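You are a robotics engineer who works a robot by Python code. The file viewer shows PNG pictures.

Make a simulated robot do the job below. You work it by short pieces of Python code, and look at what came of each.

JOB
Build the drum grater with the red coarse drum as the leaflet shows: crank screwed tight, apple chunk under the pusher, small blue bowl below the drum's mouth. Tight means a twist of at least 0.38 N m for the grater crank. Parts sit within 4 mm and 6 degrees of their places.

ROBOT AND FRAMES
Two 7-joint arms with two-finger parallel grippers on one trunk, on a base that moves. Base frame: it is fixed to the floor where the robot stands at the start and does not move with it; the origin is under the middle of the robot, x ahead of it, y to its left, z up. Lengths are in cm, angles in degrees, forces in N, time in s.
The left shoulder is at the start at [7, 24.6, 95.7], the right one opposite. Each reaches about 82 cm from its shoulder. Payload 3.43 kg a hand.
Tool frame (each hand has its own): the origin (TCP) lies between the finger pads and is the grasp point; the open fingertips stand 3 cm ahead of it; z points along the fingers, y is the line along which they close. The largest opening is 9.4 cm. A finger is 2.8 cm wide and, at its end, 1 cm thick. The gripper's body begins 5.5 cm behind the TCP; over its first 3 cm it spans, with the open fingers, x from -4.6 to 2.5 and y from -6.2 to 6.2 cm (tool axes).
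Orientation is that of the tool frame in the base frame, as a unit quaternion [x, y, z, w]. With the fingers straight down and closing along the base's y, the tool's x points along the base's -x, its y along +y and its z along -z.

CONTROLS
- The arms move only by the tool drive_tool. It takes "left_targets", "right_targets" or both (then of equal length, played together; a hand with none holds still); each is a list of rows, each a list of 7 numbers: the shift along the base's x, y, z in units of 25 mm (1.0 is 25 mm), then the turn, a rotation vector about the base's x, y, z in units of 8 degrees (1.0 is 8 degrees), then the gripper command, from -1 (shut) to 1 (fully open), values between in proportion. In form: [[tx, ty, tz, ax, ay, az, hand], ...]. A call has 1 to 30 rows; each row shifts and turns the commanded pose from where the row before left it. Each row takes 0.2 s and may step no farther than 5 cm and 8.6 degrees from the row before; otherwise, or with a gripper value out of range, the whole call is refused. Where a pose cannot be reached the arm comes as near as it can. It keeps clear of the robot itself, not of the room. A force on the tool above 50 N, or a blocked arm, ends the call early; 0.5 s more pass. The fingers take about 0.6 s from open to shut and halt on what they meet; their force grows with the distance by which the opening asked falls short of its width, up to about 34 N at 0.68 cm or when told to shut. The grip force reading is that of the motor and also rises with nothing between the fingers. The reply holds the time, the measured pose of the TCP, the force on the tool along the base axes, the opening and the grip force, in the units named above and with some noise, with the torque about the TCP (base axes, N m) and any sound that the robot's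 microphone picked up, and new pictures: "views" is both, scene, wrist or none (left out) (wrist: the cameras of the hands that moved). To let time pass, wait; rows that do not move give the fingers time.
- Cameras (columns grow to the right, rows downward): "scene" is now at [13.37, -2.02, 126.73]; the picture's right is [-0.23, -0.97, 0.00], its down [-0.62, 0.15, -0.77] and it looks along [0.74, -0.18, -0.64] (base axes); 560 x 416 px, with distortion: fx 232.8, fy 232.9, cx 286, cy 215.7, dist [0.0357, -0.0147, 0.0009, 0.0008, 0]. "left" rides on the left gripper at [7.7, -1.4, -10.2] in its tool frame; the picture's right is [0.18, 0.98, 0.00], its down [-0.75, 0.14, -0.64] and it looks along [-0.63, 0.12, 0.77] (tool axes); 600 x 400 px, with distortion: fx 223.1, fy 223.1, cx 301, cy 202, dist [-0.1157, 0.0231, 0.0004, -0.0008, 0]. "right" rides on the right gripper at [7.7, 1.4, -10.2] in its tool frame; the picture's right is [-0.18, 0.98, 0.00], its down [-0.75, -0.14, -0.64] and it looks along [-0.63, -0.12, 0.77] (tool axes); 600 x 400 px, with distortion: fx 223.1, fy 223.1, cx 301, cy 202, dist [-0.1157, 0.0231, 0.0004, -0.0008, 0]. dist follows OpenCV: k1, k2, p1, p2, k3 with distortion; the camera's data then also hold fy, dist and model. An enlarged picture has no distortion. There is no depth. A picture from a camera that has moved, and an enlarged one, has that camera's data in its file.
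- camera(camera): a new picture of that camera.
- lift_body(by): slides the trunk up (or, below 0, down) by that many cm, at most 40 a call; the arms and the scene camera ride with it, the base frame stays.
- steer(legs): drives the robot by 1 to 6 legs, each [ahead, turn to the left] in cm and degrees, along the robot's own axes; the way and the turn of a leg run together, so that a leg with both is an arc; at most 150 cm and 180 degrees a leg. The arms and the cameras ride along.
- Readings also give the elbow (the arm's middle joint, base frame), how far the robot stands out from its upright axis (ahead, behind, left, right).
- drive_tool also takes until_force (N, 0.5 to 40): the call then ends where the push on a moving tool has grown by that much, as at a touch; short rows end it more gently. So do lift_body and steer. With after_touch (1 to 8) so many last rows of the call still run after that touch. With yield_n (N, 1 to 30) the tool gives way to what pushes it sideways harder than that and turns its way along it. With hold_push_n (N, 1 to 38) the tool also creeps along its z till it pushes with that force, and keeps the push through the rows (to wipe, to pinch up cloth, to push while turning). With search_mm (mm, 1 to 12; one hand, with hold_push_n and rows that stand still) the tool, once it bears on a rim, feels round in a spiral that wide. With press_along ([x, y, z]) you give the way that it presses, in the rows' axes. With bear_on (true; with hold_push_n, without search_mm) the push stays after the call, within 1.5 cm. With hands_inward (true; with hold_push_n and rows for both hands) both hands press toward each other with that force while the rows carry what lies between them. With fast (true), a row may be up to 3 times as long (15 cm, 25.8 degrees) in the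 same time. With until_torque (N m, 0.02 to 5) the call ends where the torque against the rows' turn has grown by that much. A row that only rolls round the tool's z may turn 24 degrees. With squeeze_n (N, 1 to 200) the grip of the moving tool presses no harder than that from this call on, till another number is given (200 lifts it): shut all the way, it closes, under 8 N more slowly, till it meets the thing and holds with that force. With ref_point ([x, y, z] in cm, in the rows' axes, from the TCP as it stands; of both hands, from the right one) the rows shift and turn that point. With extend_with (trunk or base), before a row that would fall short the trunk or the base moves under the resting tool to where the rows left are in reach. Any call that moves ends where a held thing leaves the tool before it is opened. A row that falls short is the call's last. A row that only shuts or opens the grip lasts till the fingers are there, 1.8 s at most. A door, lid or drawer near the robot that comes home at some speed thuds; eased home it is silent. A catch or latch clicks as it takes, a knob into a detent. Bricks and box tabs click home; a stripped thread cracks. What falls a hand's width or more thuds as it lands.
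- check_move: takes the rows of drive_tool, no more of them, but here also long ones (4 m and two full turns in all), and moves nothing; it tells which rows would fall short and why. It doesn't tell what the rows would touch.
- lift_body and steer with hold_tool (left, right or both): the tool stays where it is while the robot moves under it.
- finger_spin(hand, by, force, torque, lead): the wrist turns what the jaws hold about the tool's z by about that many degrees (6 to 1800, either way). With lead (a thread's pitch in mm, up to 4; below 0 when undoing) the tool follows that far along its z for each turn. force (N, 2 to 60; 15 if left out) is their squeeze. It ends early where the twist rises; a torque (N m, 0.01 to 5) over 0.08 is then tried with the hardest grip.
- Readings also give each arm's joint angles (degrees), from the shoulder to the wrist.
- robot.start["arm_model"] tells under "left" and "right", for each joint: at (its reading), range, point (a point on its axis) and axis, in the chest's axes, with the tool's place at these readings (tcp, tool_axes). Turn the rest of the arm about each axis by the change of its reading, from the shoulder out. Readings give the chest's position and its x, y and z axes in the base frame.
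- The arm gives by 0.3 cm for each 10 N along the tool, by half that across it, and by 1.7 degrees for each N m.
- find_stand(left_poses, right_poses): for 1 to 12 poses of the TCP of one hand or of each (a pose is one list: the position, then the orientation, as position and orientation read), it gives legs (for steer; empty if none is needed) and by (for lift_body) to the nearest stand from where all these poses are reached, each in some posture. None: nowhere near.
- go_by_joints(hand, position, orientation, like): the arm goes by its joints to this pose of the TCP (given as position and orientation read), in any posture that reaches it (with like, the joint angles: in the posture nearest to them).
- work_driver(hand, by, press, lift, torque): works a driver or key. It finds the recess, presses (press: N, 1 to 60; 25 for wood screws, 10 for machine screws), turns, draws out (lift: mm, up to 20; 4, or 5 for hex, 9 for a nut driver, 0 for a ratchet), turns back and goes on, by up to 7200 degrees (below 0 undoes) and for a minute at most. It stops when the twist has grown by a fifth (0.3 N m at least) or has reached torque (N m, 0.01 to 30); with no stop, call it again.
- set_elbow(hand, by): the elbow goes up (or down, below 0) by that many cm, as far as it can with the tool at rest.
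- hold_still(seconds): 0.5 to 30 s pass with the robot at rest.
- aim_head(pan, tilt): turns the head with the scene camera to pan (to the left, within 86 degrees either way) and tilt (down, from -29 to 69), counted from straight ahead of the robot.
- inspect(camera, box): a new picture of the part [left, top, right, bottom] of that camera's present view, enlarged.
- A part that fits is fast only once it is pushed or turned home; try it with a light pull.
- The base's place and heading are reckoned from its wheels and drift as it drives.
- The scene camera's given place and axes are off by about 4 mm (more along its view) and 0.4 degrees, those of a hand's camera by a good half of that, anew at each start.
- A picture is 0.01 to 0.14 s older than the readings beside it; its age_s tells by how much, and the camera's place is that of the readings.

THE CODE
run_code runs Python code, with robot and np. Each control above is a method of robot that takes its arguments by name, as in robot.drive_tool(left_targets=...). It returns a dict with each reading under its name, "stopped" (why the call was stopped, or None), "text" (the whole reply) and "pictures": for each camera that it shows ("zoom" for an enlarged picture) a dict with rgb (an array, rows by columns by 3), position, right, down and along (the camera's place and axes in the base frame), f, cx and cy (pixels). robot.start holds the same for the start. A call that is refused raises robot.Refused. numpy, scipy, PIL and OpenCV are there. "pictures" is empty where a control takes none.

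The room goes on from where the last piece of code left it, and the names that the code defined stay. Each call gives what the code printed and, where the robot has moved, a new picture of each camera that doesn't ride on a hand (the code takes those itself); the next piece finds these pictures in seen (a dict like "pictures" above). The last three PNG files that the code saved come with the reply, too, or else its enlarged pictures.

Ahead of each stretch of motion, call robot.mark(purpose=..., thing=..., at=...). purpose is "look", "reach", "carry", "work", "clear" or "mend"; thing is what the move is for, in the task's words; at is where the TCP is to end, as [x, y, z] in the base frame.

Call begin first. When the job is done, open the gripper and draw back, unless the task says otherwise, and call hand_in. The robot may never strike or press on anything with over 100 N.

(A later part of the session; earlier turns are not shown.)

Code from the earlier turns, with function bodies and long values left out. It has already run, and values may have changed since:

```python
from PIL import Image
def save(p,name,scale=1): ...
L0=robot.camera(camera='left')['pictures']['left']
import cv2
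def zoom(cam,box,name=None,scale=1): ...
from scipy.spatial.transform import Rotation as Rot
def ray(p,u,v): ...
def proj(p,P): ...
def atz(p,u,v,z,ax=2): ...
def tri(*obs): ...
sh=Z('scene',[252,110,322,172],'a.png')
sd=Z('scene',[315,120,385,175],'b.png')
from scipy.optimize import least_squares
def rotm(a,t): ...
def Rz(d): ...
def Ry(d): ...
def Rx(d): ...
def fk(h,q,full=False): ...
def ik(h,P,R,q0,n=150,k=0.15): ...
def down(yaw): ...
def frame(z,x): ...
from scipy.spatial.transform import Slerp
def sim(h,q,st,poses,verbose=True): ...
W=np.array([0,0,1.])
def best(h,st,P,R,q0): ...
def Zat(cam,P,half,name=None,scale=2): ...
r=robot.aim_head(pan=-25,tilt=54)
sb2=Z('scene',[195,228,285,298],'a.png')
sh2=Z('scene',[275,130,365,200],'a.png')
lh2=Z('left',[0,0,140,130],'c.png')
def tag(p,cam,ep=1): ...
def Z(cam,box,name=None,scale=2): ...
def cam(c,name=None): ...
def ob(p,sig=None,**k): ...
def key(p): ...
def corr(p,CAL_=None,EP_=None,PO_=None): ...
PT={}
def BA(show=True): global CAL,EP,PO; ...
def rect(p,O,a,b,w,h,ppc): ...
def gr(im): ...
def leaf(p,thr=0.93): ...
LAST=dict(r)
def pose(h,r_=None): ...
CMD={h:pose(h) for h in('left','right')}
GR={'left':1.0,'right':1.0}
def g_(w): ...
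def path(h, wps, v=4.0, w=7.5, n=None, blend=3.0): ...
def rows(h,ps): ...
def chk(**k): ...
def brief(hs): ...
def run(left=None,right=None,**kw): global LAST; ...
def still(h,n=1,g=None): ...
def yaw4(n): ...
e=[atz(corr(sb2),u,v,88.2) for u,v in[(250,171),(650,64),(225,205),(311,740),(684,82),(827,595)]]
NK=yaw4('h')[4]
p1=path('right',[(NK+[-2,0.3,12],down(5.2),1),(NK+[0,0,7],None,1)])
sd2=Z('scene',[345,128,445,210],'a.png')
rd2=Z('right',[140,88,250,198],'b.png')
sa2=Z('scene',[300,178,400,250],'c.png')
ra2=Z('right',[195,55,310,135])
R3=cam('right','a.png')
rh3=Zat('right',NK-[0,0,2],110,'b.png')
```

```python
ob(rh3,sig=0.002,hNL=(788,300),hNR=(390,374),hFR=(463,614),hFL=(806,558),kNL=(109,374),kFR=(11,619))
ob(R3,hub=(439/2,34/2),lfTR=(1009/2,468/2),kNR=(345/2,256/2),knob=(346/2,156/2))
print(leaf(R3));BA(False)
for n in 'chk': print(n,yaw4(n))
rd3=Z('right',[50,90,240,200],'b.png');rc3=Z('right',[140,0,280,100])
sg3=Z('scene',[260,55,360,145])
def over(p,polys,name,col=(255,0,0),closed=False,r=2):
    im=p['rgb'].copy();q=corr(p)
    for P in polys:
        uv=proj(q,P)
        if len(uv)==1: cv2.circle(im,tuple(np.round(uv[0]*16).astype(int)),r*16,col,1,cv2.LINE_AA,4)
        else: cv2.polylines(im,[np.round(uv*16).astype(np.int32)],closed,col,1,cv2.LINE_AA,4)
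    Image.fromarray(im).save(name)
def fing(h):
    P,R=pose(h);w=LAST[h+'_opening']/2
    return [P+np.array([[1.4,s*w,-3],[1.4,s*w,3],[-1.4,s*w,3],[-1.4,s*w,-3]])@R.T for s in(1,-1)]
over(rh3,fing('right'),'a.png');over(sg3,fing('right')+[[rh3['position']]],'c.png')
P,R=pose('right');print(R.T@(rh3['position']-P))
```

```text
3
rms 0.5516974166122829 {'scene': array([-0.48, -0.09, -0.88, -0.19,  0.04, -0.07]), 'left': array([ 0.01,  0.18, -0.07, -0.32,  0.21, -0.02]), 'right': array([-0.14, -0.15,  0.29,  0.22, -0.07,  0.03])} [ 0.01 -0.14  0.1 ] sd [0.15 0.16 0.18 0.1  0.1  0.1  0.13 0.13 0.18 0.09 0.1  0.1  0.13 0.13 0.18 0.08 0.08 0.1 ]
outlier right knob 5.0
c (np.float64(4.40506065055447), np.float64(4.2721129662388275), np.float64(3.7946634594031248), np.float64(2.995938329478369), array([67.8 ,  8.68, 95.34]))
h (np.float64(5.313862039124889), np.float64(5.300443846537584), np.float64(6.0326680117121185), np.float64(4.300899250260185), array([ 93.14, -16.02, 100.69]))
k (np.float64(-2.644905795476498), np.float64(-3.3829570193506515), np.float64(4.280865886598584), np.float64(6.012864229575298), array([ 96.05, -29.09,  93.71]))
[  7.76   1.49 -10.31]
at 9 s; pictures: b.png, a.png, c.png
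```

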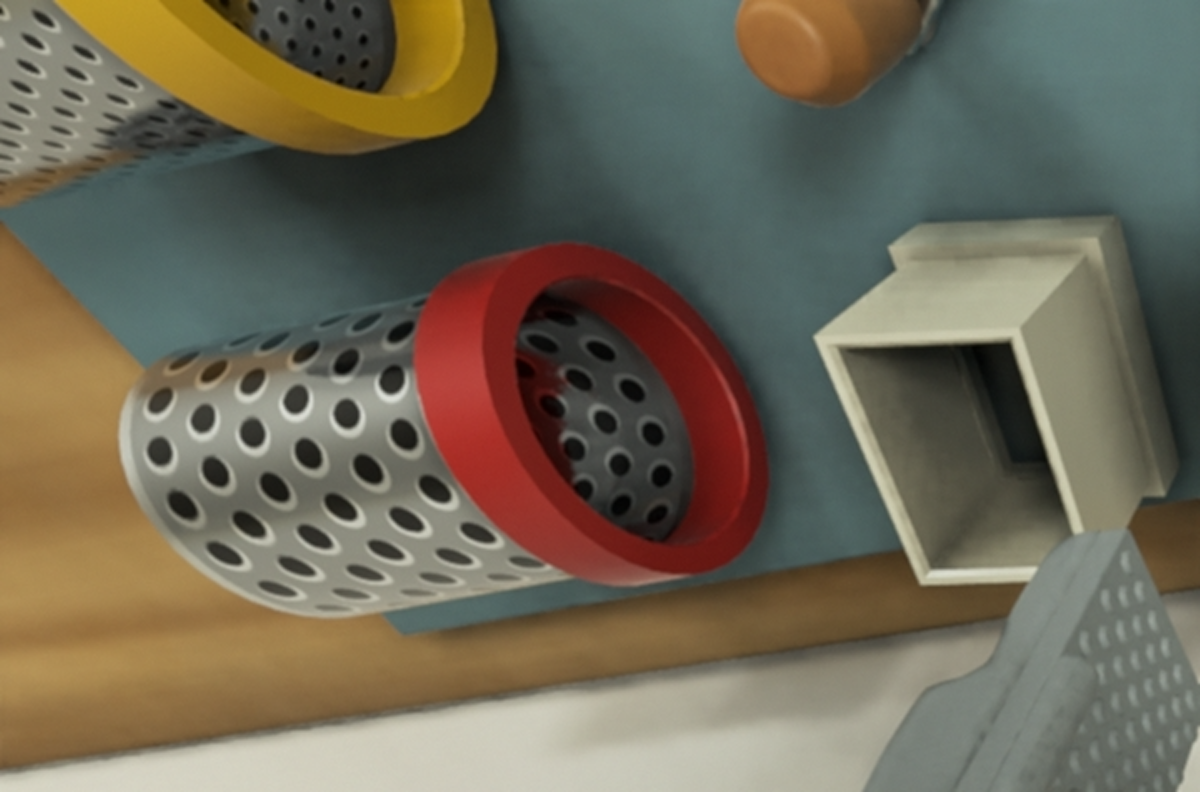

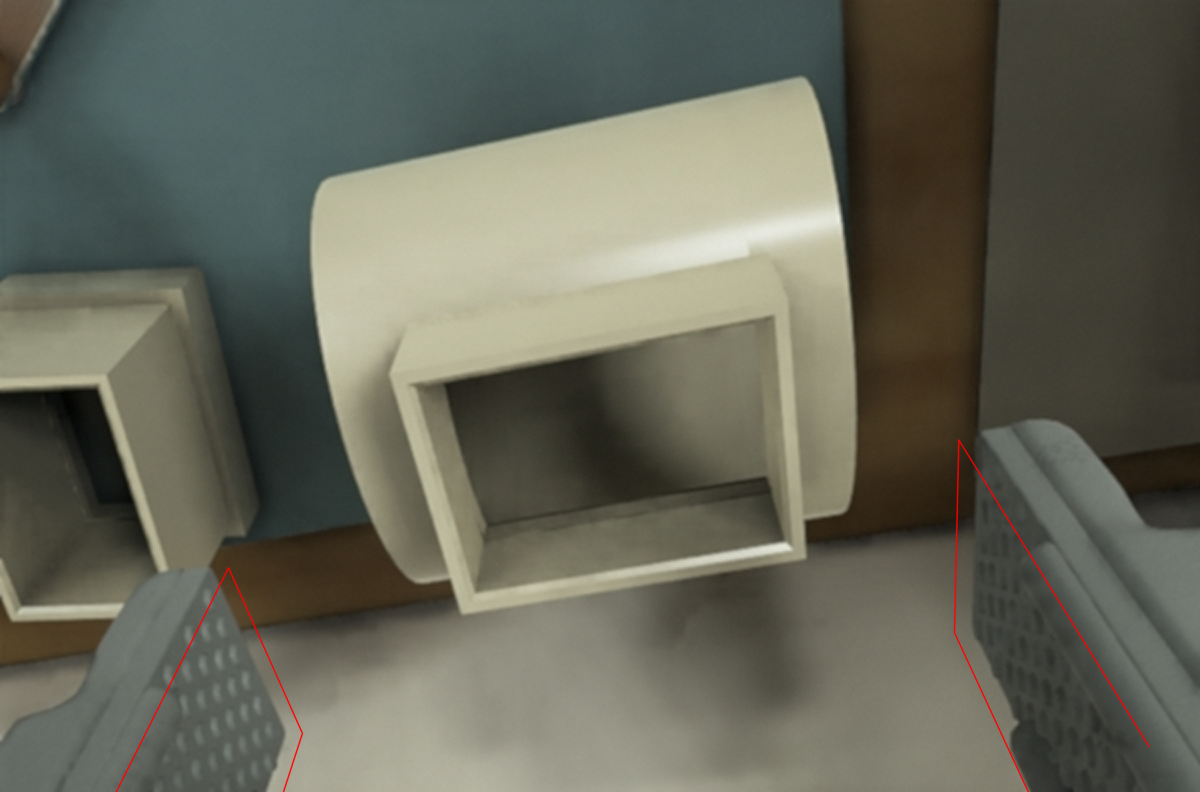

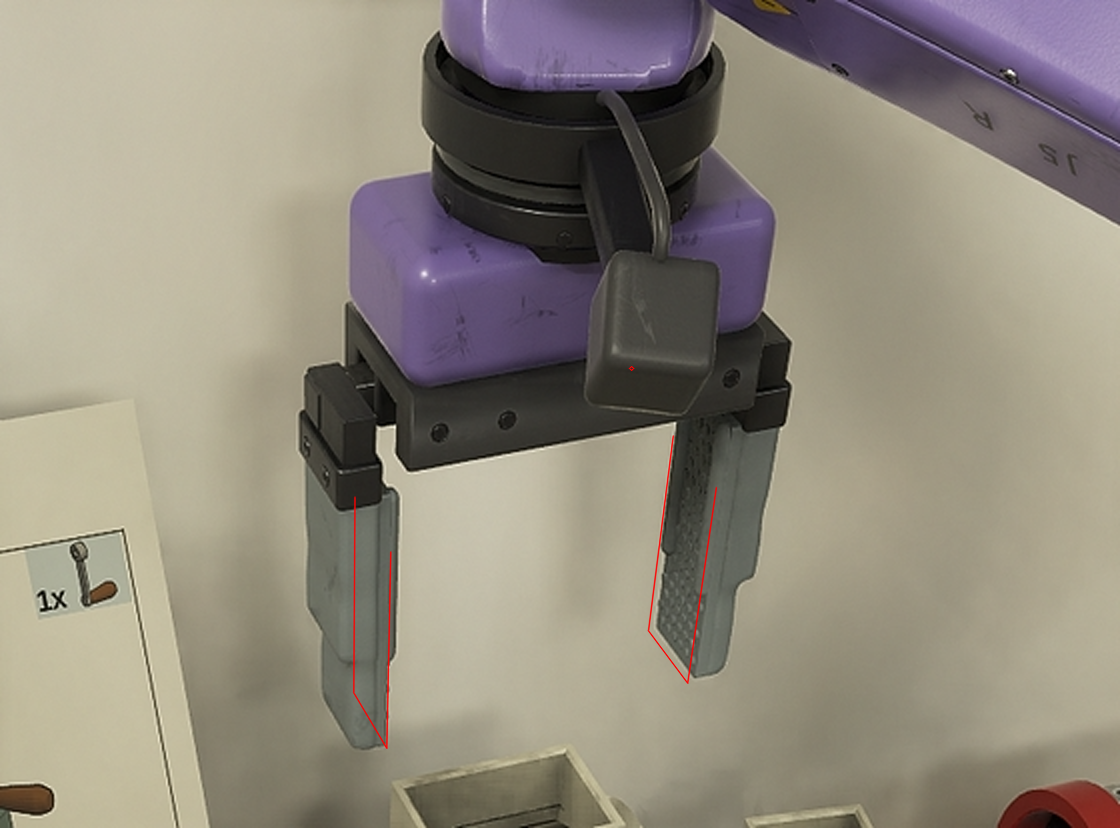

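```python
def circ(C,ax,r,n=180):
    ax=np.array(ax,float);ax/=np.linalg.norm(ax);a=np.cross(ax,[0,0,1.] if abs(ax[2])<.9 else [1.,0,0]);a/=np.linalg.norm(a);b=np.cross(ax,a)
    t=np.linspace(0,2*np.pi,n)[:,None];return np.array(C)+r*(np.cos(t)*a+np.sin(t)*b)
def cres(q,pts,C,ax,r):
    uv=proj(q,circ(C,ax,r));o=[]
    for p in np.array(pts,float):
        i=np.argmin((((uv[:-1]+uv[1:])/2-p)**2).sum(1));d=uv[i+1]-uv[i];w=p-uv[i];o.append((d[0]*w[1]-d[1]*w[0])/np.linalg.norm(d))
    return np.array(o)/q['f']*1000
def axv(yaw,pit=0): return Rz(yaw)@Rx(pit)@[0,1,0]
mo=[(sh2,[(176,210),(158,265),(170,380),(205,480),(238,518),(260,470),(250,360),(215,255)]),(sh,[(203,224),(187,290),(198,410),(225,505),(247,537),(263,470),(252,360),(228,262)]),(lh2,[(560,516),(515,540),(492,610),(510,690),(560,735),(630,535),(668,585)]),(rh3,[(808,82),(838,200),(856,370),(850,505)])]
mi=[(sh2,[(181,229),(166,275),(178,380),(208,470),(236,501),(250,460),(241,365),(210,265)]),(lh2,[(565,531),(525,552),(506,610),(522,680),(570,724),(628,548)])]
mb=[(rh3,[(320,185),(311,250),(326,390),(368,530),(410,580)]),(sh2,[(520,144),(566,225),(588,340),(575,425)])]
def f(x):
    C=x[:3];a=axv(x[6],x[7])
    return np.concatenate([cres(corr(p),t,C,a,x[3]) for p,t in mo]+[cres(corr(p),t,C,a,x[4]) for p,t in mi]+[cres(corr(p),t,C-a*x[5],a,x[3]) for p,t in mb])
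s=least_squares(f,[93,-12,95,4,3.6,9,5,0],loss='soft_l1');HM=s.x;print('housing',s.x,np.std(s.fun))
NK=yaw4('h')[4];print('mouth rel neck',Rz(-5.3)@(s.x[:3]-NK),'block',Rz(-5.3)@((PT['btNL']+PT['btNR'])/2-NK),Rz(-5.3)@((PT['bNL']+PT['bNR'])/2-NK))
df=[(rd3,[(570,244),(510,265),(483,345),(505,435),(570,520),(680,574),(745,548),(768,470),(745,380),(670,283)]),(sd2,[(228,130),(190,155),(175,225),(195,305),(255,363),(295,335),(310,270),(290,185)]),(sd,[(218,140),(170,185),(153,280),(175,390),(228,450),(275,405),(289,310),(265,195)])]
db=[(rd3,[(430,295),(415,360),(440,450),(500,530),(600,584)]),(sd2,[(280,120),(320,150),(348,215),(350,285),(330,332)])]
de=[(rd3,[(145,370),(119,435),(140,505),(210,575),(320,616)]),(sd2,[(495,86),(530,112),(556,185),(545,250)]),(rd2,[(510,588),(496,635),(510,690),(545,728)]),(sd,[(552,116),(595,150),(619,230)])]
def f(x):
    C=x[:3];a=axv(x[7],x[8])
    return np.concatenate([cres(corr(p),t,C,a,x[3]) for p,t in df]+[cres(corr(p),t,C-a*x[4],a,x[3]) for p,t in db]+[cres(corr(p),t,C-a*x[5],a,x[6]) for p,t in de])
s=least_squares(f,[94.6,-37.8,91.5,3.9,1.7,10,3.4,5,0],loss='soft_l1');DR=s.x;print('drum',s.x,np.std(s.fun))
yf=[(sd2,[(392,322),(345,352),(328,425),(350,510),(418,570),(465,540),(485,465),(460,375)]),(sd,[(400,289),(350,335),(331,430),(355,550),(425,621),(478,570),(495,470),(468,350)])]
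s=least_squares(lambda x:np.concatenate([cres(corr(p),t,[x[0],x[1],x[3]],axv(x[2]),DR[3]) for p,t in yf]),[84,-38,4,91.5]);YL=s.x;print('yellow',s.x)
bf=[(sa2,[(720,168),(610,195),(545,295),(580,400),(700,490),(840,515),(950,470),(993,375),(950,265),(840,190)]),(ra2,[(360,158),(240,195),(177,330),(215,480),(320,588),(450,624),(560,570),(608,430),(570,290),(470,190)])]
s=least_squares(lambda x:np.concatenate([cres(corr(p),t,x[:3],W,x[3]) for p,t in bf]),[72,-27,92,5.5]);BW=s.x;print('bowl',s.x,np.std(s.fun))
print('wall',[atz(corr(rd3),u,v,86.7) for u,v in[(0,769),(400,697),(990,620)]])
```

```text
housing [ 92.74 -11.84  95.15   3.93   3.46   8.79   5.34  -0.21] 1.3426293888465426
mouth rel neck [-0.02  4.2  -5.55] block [ -2.    -1.76 -10.3 ] [ -1.83  -1.85 -13.58]
drum [ 95.14 -37.56  91.36   3.82   1.62   9.59   3.37   5.22  -0.14] 0.6564193691997388
yellow [ 85.3  -38.57   4.94  91.25]
bowl [ 72.49 -28.47  92.8    5.3 ] 0.9186973712758897
wall [array([107.38, -71.75,  86.7 ]), array([105.64, -55.35,  86.7 ]), array([104.42, -34.44,  86.7 ])]
at 9 s; pictures: none, as the robot has not moved
```

```python
def sync(h,k=0.5):
    # blend the bookkept command toward the reading (only in free air)
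    P,R=pose(h);Pc,Rc=CMD[h]
    CMD[h]=(Pc+k*(P-Pc),Rot.from_rotvec(k*Rot.from_matrix(R@Rc.T).as_rotvec()).as_matrix()@Rc)
sync('right',0.7)
run(right=path('right',[(NK+[0,0,1.65],down(5.3),g_(7.6))],v=2.0))
run(right=still('right',1,-1))
rh4=Zat('right',NK-[0,0,2],130,'a.png');sh4=Z('scene',[270,115,350,190],'b.png')
```

```text
t 10.8 stopped: None ["right joints allow a turn about the tool's z of: [160.0, -270.0]"]
  right [ 93.26 -15.94 102.34] err [ 0.12  0.08 -0.  ] [ 0.23 -0.1  -0.37] F [0.5, 0.2, -0.7] T [0.03, -0.01, 0.04] open 7.49 0.0 q [ 108.   44.   76.   71.  -40. -113.   69.] el [64.67, -33.6, 119.1]
t 12.0 stopped: None ["right joints allow a turn about the tool's z of: [160.0, -270.0]"]
  right [ 93.3  -15.92 102.3 ] err [ 0.16  0.1  -0.04] [ 0.35 -0.1  -0.26] F [0.3, 1.1, -0.2] T [0.16, -0.03, 0.0] open 5.94 33.9 q [ 108.   44.   76.   71.  -40. -113.   69.] el [64.69, -33.59, 119.08]
at 12 s; pictures: scene, a.png, b.png
```

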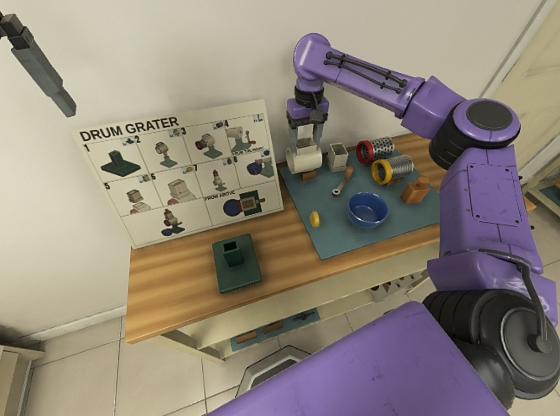

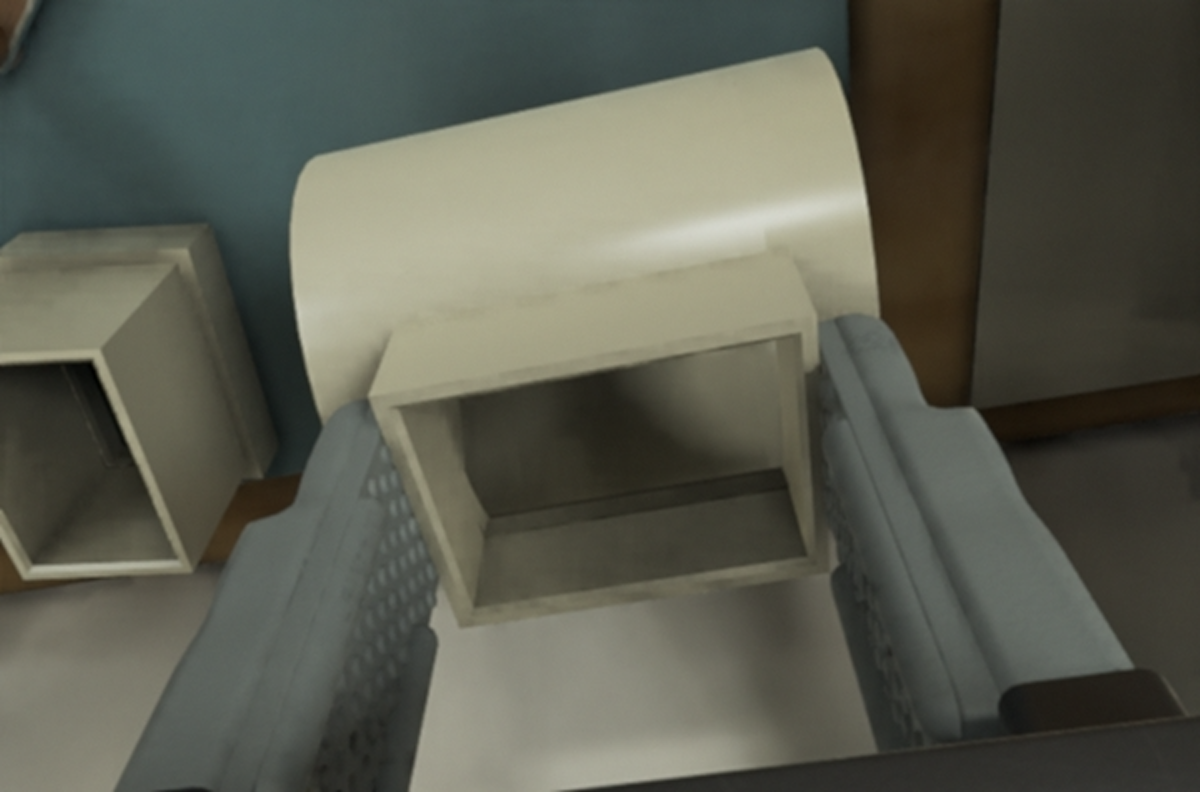

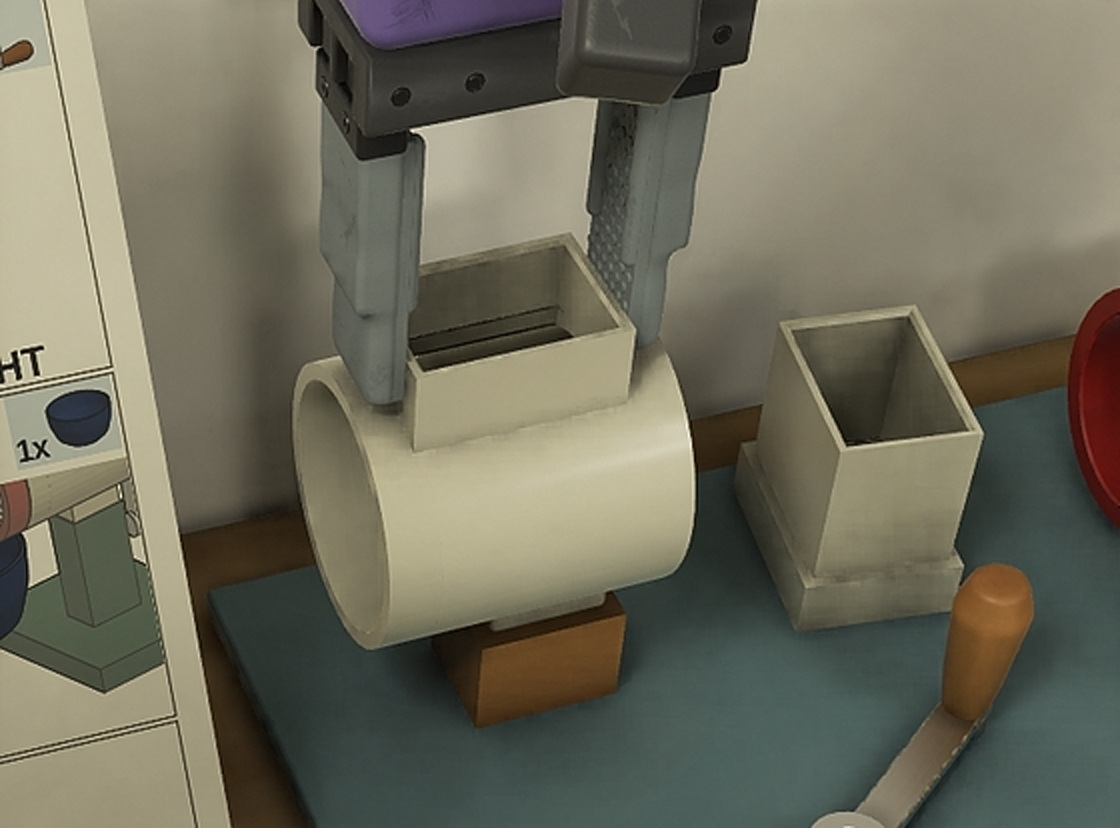

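```python
ob(rh4,sig=0.002,kNL=(101,349),kFR=(20,581),kFL=(192,573))
GH=(pose('right')[0]+CMD['right'][0])/2
YA=4.3;U=Rz(YA)@[1,0,0];V=Rz(YA)@[0,1,0];COL=yaw4('c')[4]
HT=COL+1.8*V+[0.08,0,11.95]
robot.mark(purpose='carry',thing='grater housing',at=[float(x) for x in HT])
P0=CMD['right'][0]
pa=path('right',[(P0+[0.05,0.05,4.5],)],v=1.2)
sv=dict(CMD);CMD['right']=pa[-1][:2]
pb=path('right',[(P0+[-3,0,9],),([77,-11,113],),(HT+[0,-2,6],down(YA)),(HT+[0,0,4.4],)],v=3.5)
CMD.update(sv);chk(right=pa+pb)
r=run(right=pa)
if not r['stopped'] and abs(r['right_contact_force'][2])<4:
    sh5=Z('scene',[270,110,350,185],'b.png')
    run(right=pb)
    cam('right','a.png');cam('left','c.png')
```

```text
every row is in reach
t 13.7 stopped: None ["right joints allow a turn about the tool's z of: [150.0, -270.0]"]
  right [ 93.18 -15.97 106.82] err [-0.01  0.   -0.02] [ 0.22  0.13 -0.26] F [-0.9, -0.2, -2.5] T [-0.01, 0.04, -0.03] open 5.94 34.4 q [ 112.   42.   76.   67.  -35. -120.   71.] el [64.63, -32.43, 120.75]
t 16.3 stopped: stopped in row 12 (right hand): the held thing left the tool; the commanded pose is now the measured one ["right joints allow a turn about the tool's z of: [100.0, -330.0]", 'heard: thud', 'stopped in row 12 (right hand): the held thing left the tool; the commanded pose is now the measured one']
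  right [ 71.27   2.07 112.95] err [ 3.52 -8.4   1.26] [-0.11 -0.23  0.17] F [0.1, 0.2, 0.6] T [-0.01, 0.01, 0.0] open 0.01 23.8 q [ 131.   34.   76.  105.  -18. -113.  111.] el [61.46, -30.07, 128.88]
at 17 s; pictures: scene, b.png, a.png, c.png
```

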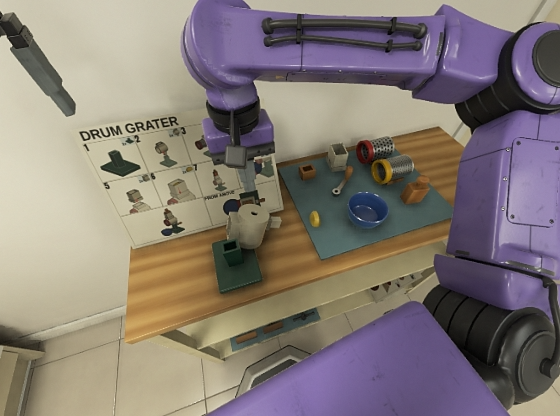

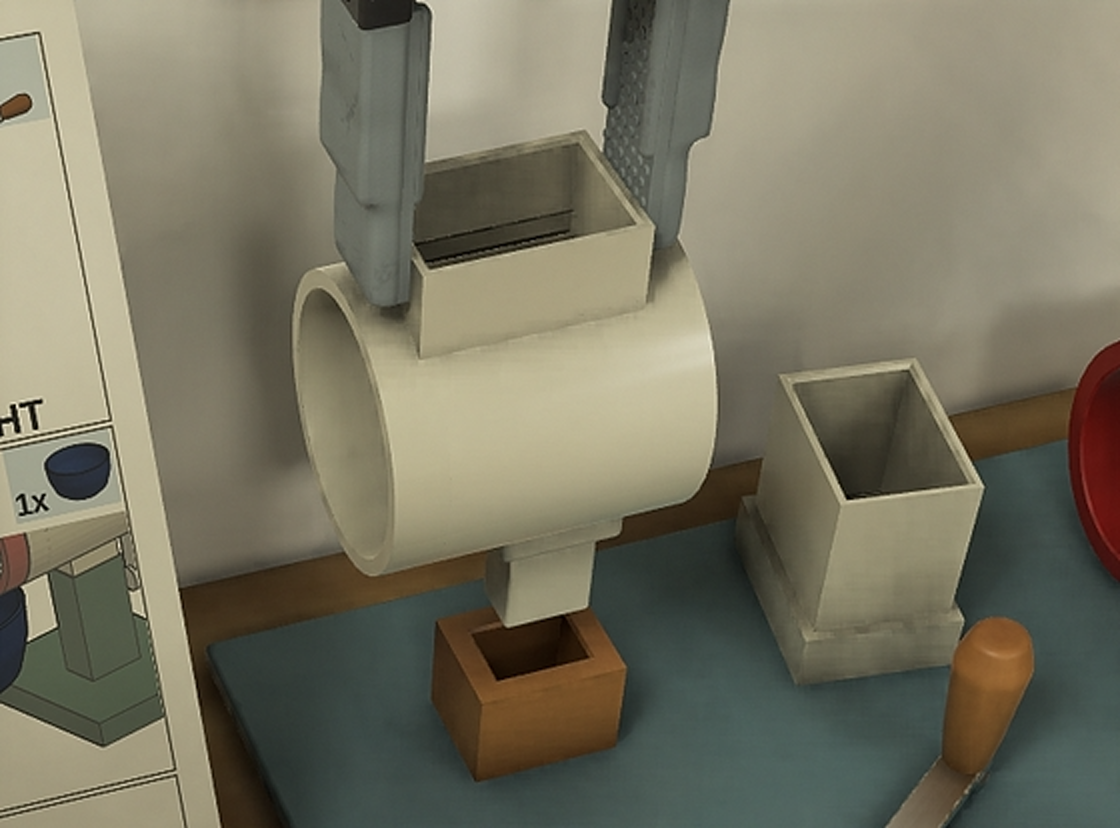

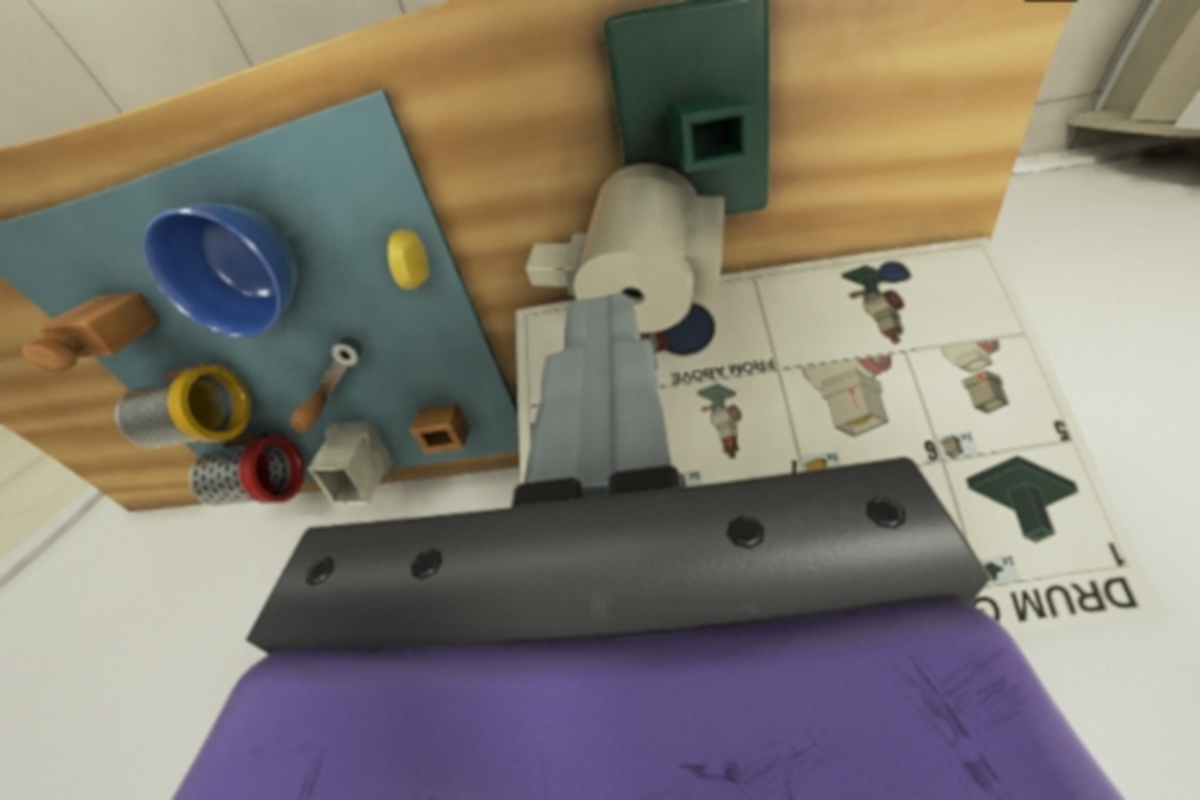

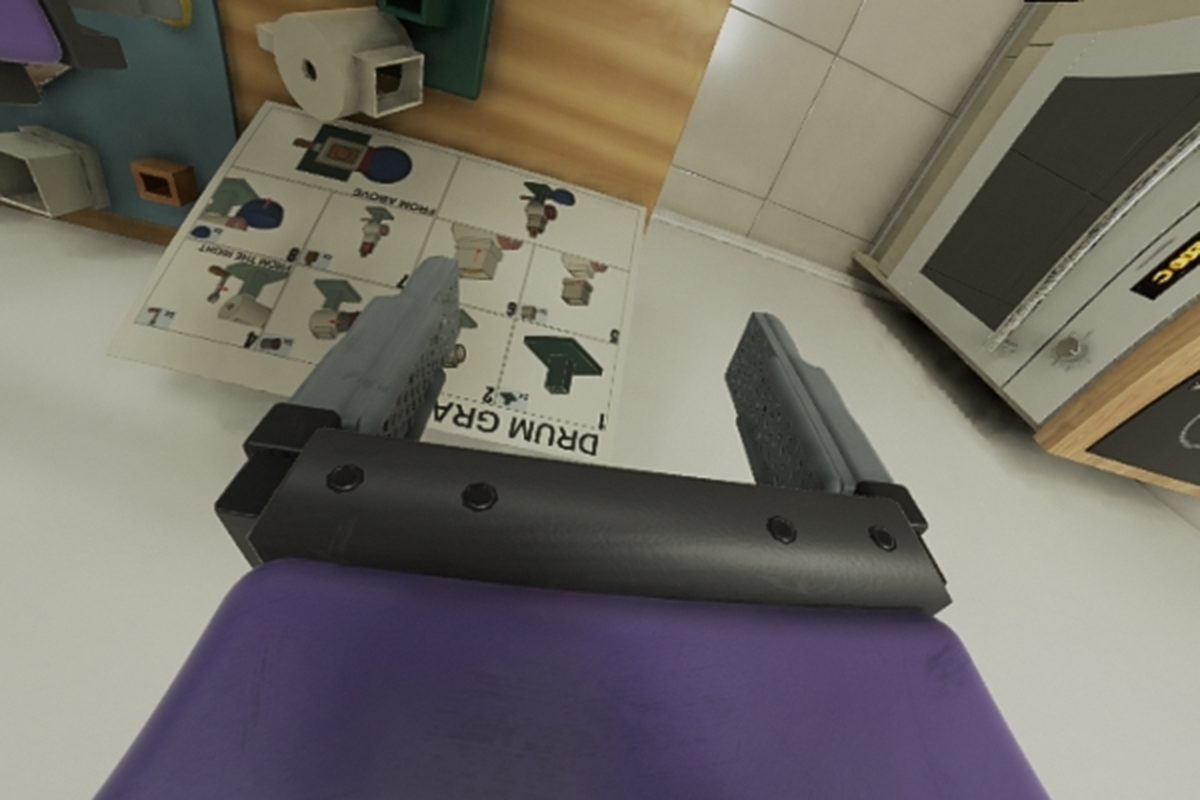

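```python
C0=[75,3,92]
sf=Zat('scene',C0,45,'a.png');rf=Zat('right',C0,85,'b.png');lf=Z('left',[115,0,255,85],'c.png')
R6=cam('right');print(leaf(R6))
```

```text
4
at 17 s; pictures: a.png, b.png, c.png
```

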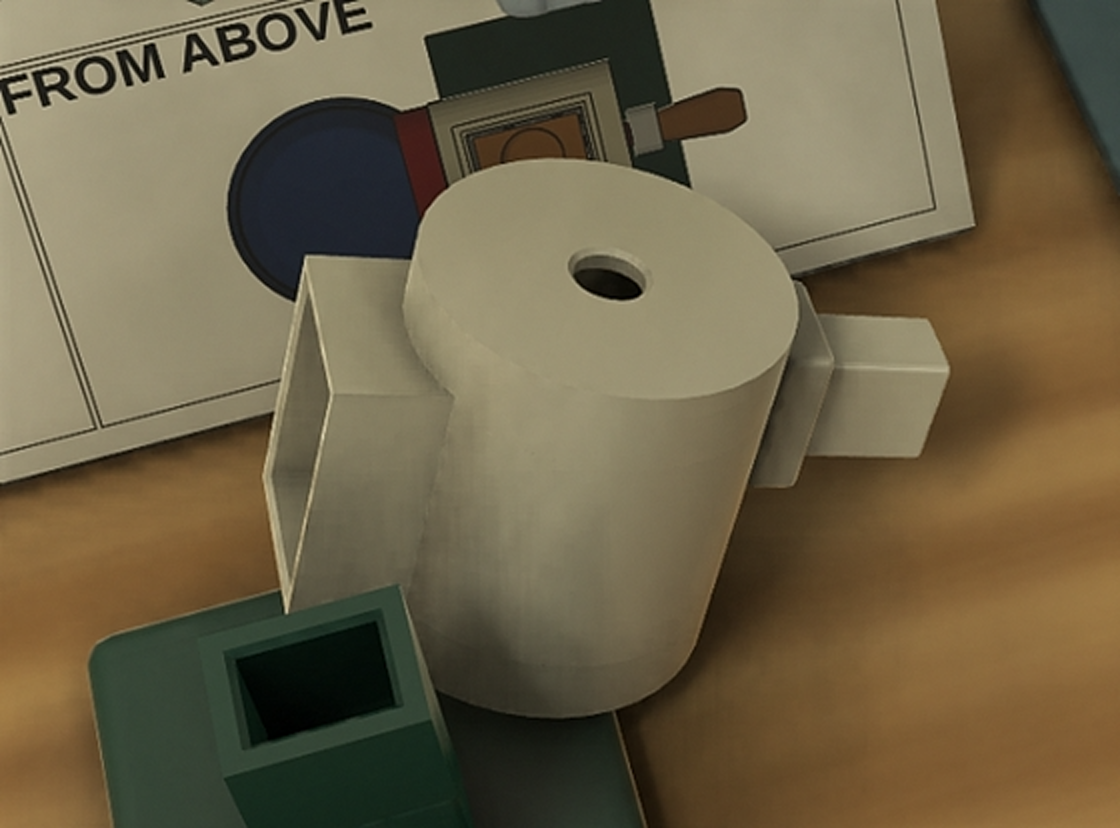

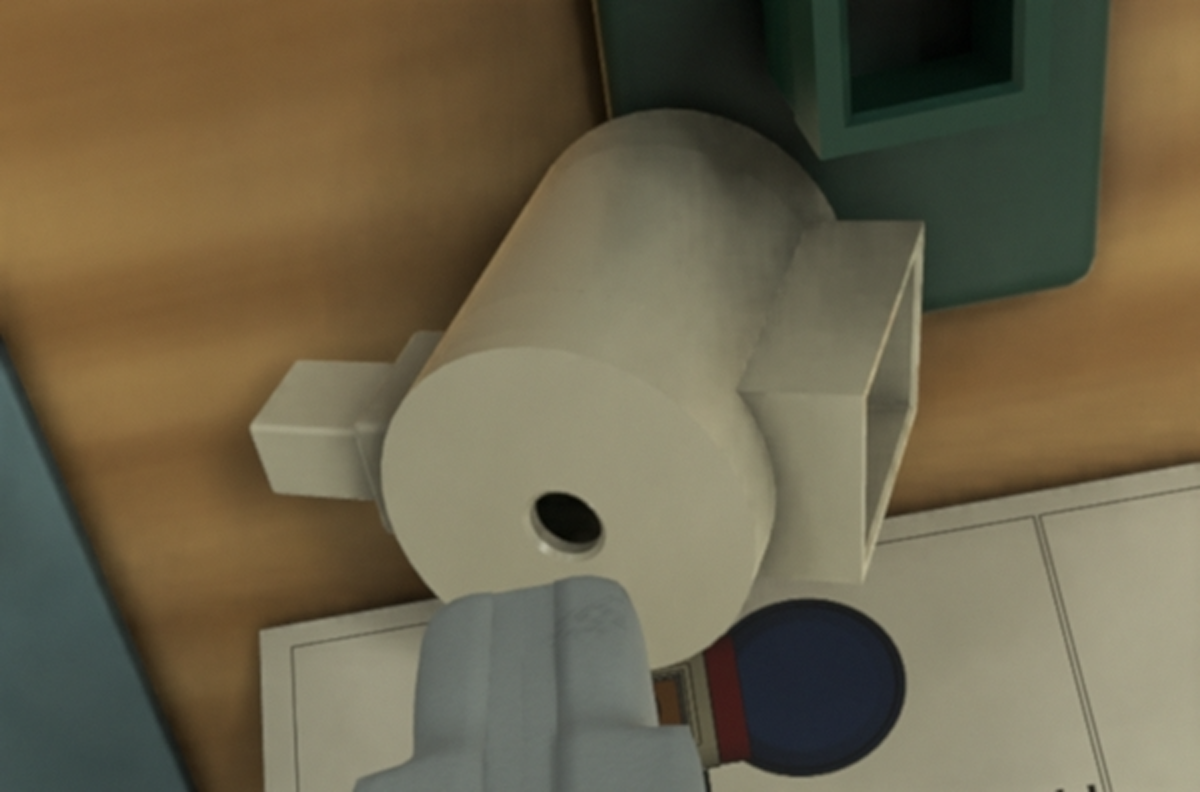

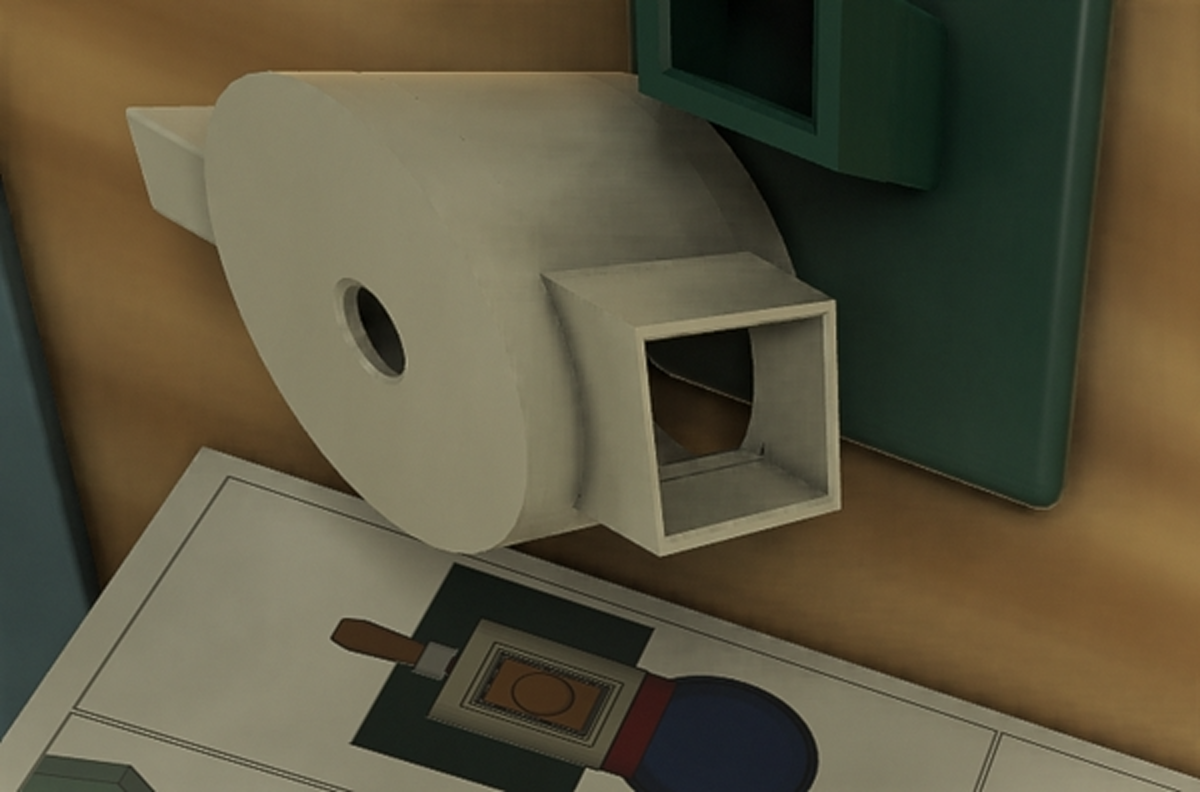

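```python
HP=dict(NL=[-2.15,3.02,0],NR=[-2.15,-3.02,0],FR=[2.15,-3.02,0],FL=[2.15,3.02,0],hole=[0,-4.6,-5.55])
def fitpose(P0,R0,pts,circs=(),prior=None):
    def f(x):
        R=Rot.from_rotvec(x[3:]).as_matrix()@R0;P=x[:3];o=[]
        for p,X,uv in pts: o.append((proj(corr(p),P+R@np.array(X,float))[0]-uv)/p['f']*1000)
        for p,C,a,r,t in circs: o.append(cres(corr(p),t,P+R@np.array(C,float),R@np.array(a,float),r))
        if prior is not None: o.append(np.r_[P-P0,np.degrees(x[3:])]/np.array(prior))
        return np.concatenate(o)
    s=least_squares(f,np.r_[P0,0,0,0],loss='soft_l1',f_scale=2)
    print('fit rms',np.sqrt(np.mean(s.fun**2)).round(2),'max',np.abs(s.fun).max().round(1))
    return s.x[:3],Rot.from_rotvec(s.x[3:]).as_matrix()@R0
def pp(p,M,**k): return [(p,M[n],np.array(uv,float)) for n,uv in k.items()]
print('column check',proj(corr(sf),[PT['cNL'],PT['cNR'],PT['cFR']]),[(224,777),(432,720),(400,585)],proj(corr(rf),PT['cFR']),(822,158))
ob(rf,sig=0.002,cFR=(822,158),lBR=(259,631),lfBR=(291,647));ob(R6,mNL=(383/2,91/2));BA(False)
FP,FR_=fitpose(np.array([75,9,93.]),Rx(-75),pp(sf,HP,NR=(332,394),FR=(305,254),FL=(262,477),hole=(610,274))+pp(rf,HP,NR=(866,394),FR=(863,583),NL=(924,221),FL=(917,410),hole=(567,524))+pp(lf,HP,NR=(637,328),FR=(660,557),NL=(835,300),FL=(841,509),hole=(371,330)))
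print(FP,'\n',FR_.T,'\nback centre',FP+FR_@HP['hole'],'mouth',FP+FR_@[0,4.2,-5.55],circ(FP+FR_@[0,4.2,-5.55],FR_[:,1],3.93)[:,2].min())
P4,R4=fitpose(NK,Rz(5.3),pp(rh4,HP,NL=(817,315),NR=(369,396),FR=(459,627),FL=(829,571))+pp(sh4,HP,NL=(417,373),NR=(636,330),FR=(570,233)),[(sh4,[0,4.2,-5.55],[0,1,0],3.93,[(310,363),(293,425),(305,520),(370,649),(390,600),(378,500)])])
print('gripped',P4,Rot.from_matrix(R4).as_rotvec(degrees=True))
P5,R5=fitpose(NK+[0,0,4.5],Rz(5.3),pp(sh5,HP,NL=(425,268),NR=(655,221),FR=(583,130)),[(sh5,[0,4.2,-5.55],[0,1,0],3.93,[(312,269),(293,335),(305,440),(372,576),(395,520),(382,410)]),(sh5,[0,-4.6,-5.55],[0,1,0],3.93,[(700,295),(718,400),(700,495)])],prior=[.3,.3,.3,10,10,10])
print('lifted',P5-[0,0,4.5],Rot.from_matrix(R5).as_rotvec(degrees=True))
def box(c,s):
    x,y,z=np.array(s)/2;a=np.array([[-x,-y],[x,-y],[x,y],[-x,y],[-x,-y]])
    return [c+np.c_[a,np.full(5,z)],c+np.c_[a,np.full(5,-z)]]+[c+np.array([[*q,z],[*q,-z]]) for q in a[:4]]
HMOD=[circ([0,4.2,-5.55],[0,1,0],3.93),circ([0,-4.6,-5.55],[0,1,0],3.93),circ([0,4.2,-5.55],[0,1,0],3.46)]+box(np.array([0,0,-1.1]),[4.3,6.04,2.2])+box(np.array([0,-1.8,-11.75]),[1.9,2.6,2.9])
def tf(M,P,R): return [P+m@R.T for m in M]
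over(sf,tf(HMOD,FP,FR_),'a.png');over(rf,tf(HMOD,FP,FR_),'b.png');over(sh5,tf(HMOD,P4+[0,0,4.5],R4),'c.png')
for n,o in dict(tNR=[(sf,949,367),(rf,250,427),(lf,126,108)],tFR=[(sf,929,319),(rf,274,493),(lf,153,207)],tNL=[(sf,920,457),(rf,296,361)],sNR=[(sf,834,360),(rf,356,425)],sNL=[(sf,792,487),(rf,415,332)]).items():
    X,e=tri(*[(corr(p),u,v) for p,u,v in o]);print(n,FR_.T@(X-FP),e)
```

```text
column check [[226.21 775.84]
 [432.52 717.02]
 [401.35 582.18]] [(224, 777), (432, 720), (400, 585)] [[809.81 156.43]] (822, 158)
rms 0.5589206686825443 {'scene': array([-0.5 , -0.08, -0.88, -0.2 ,  0.04, -0.01]), 'left': array([ 0.02,  0.21, -0.06, -0.33,  0.2 ,  0.03]), 'right': array([-0.17, -0.16,  0.33,  0.24, -0.04,  0.08])} [ 0.   -0.11  0.09] sd [0.15 0.16 0.18 0.1  0.09 0.1  0.13 0.13 0.18 0.09 0.09 0.1  0.13 0.13 0.18 0.08 0.08 0.09]
outlier right knob 4.9
fit rms 1.24 max 2.5
[74.45  8.79 93.66] 
 [[ 0.98  0.06 -0.21]
 [-0.22  0.35 -0.91]
 [ 0.02  0.94  0.35]] 
back centre [75.34  2.   95.91] mouth [73.41  5.06 87.88] 86.26764002245228
fit rms 0.9 max 2.8
gripped [ 93.12 -15.98 100.66] [-0.29  0.18  5.09]
fit rms 0.65 max 1.6
lifted [ 93.36 -16.06 100.63] [0.32 2.43 5.18]
tNR [ -0.75  -3.02 -13.29] [0.02, 0.07, 0.09]
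tFR [  0.97  -2.98 -13.33] [0.03, 0.09, 0.08]
tNL [ -0.52  -0.27 -13.51] [0.01, 0.01]
sNR [ -1.13  -3.42 -10.45] [0.03, 0.03]
sNL [ -1.05   0.19 -10.52] [0.02, 0.02]
at 17 s; pictures: a.png, b.png, c.png
```

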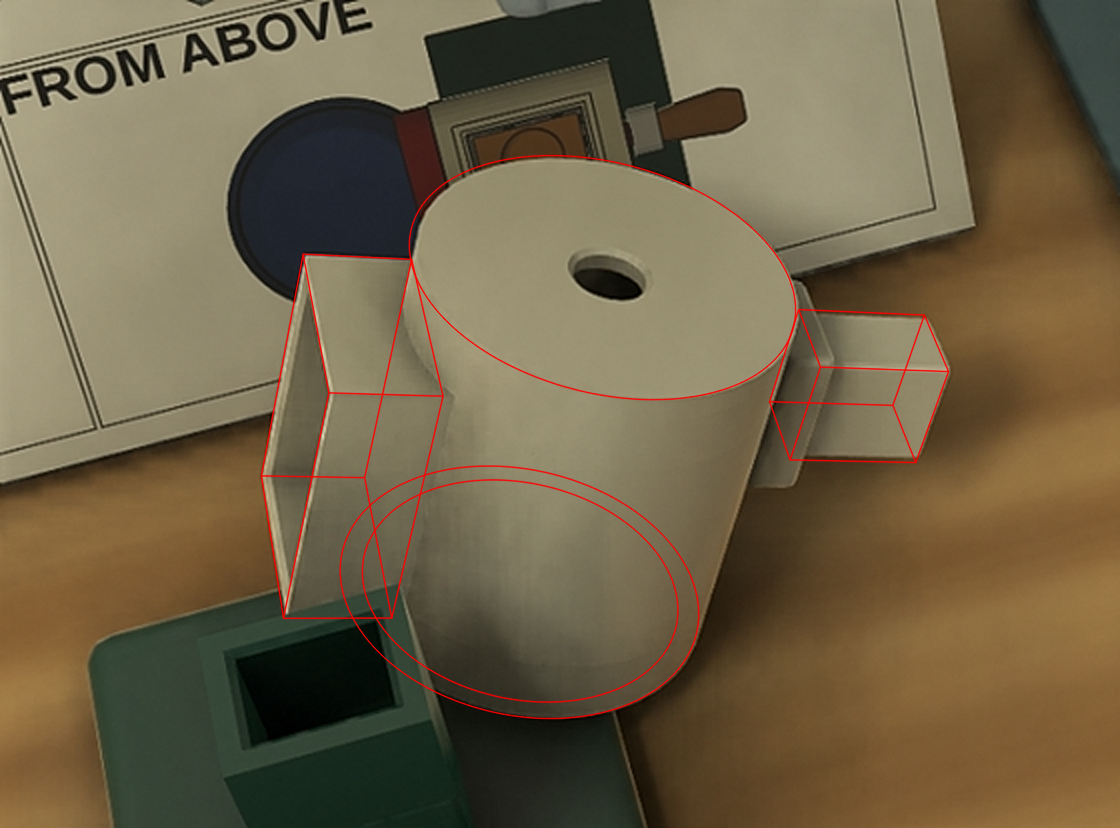

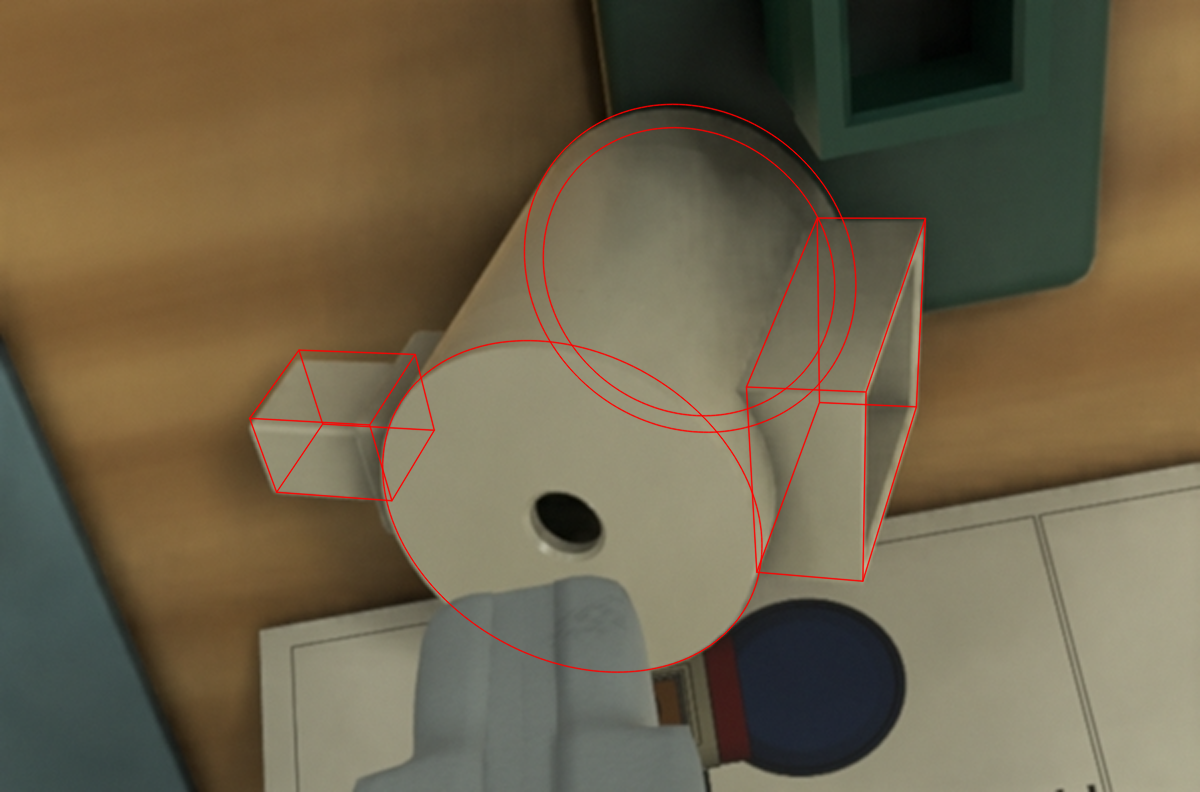

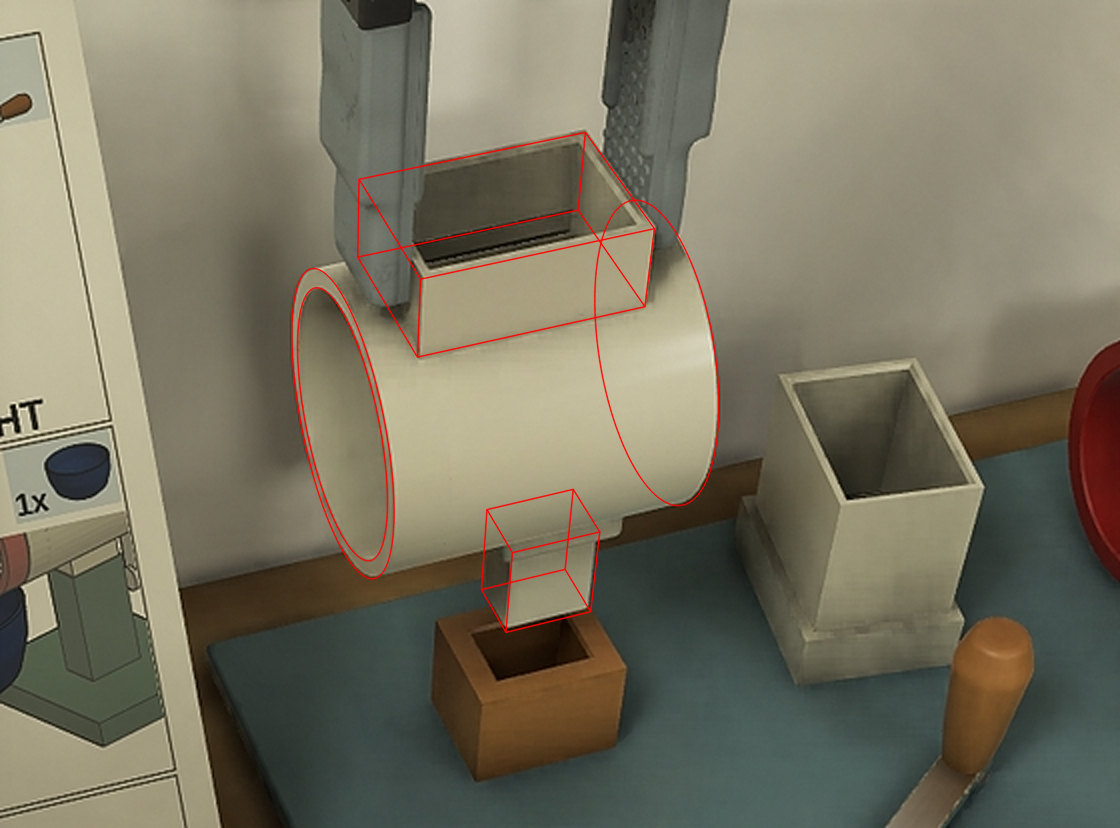

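```python
ph=np.radians(20)
GRel=frame([0,np.cos(ph),-np.sin(ph)],[0,0,-1]);GPel=np.array([0,-1.4,-5.55])
Pg=FP+FR_@GPel;Rg=FR_@GRel;print(Pg,Rg.T)
robot.mark(purpose='mend',thing='grater housing',at=[float(x) for x in Pg])
p1=path('right',[(Pg-Rg[:,2]*12.5,Rg,1),(Pg-Rg[:,2]*8.5,)],w=8.2);print(len(p1))
COL=yaw4('c')[4];HF=COL+1.7*V+[0,0,10.45];RF=Rz(YA)
chk(right=p1+[(Pg,Rg,1),(Pg+[0,-3,8],Rg,1),(HF+RF@GPel+[0,0,5],RF@GRel,1),(HF+RF@GPel,RF@GRel,1)])
ST=(28.2,2.85,11.1,112.66)
sim('right',LAST['right_joint angles'],ST,[('g',Pg,Rg),('f',HF+RF@GPel,RF@GRel)])
run(right=p1)
rg1=Zat('right',Pg,150);over(rg1,tf(HMOD,FP,FR_),'a.png')
```

```text
[74.64  3.11 92.99] [[ 0.05 -1.   -0.02]
 [-0.98 -0.06  0.21]
 [-0.21  0.01 -0.98]]
14
every row is in reach
g          [104  32  72  99 -38 -97   9] e=0.000 w=0.000 m=45 elbow [ 67. -28. 118.]
f          [ 84  63  85 130 -47 -23 -43] e=0.000 w=0.000 m=14 elbow [ 60. -41. 111.]
t 20.1 stopped: None ["right joints allow a turn about the tool's z of: [220.0, -230.0]"]
  right [ 76.6    3.   101.32] err [ 0.14 -0.06  0.03] [ 0.16  0.06 -0.32] F [-0.1, -0.2, 0.4] T [-0.01, 0.0, 0.0] open 9.41 0.0 q [  93.   32.   97.   93.  -29. -127.   27.] el [67.93, -27.57, 114.53]
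at 20 s; pictures: scene, a.png
```

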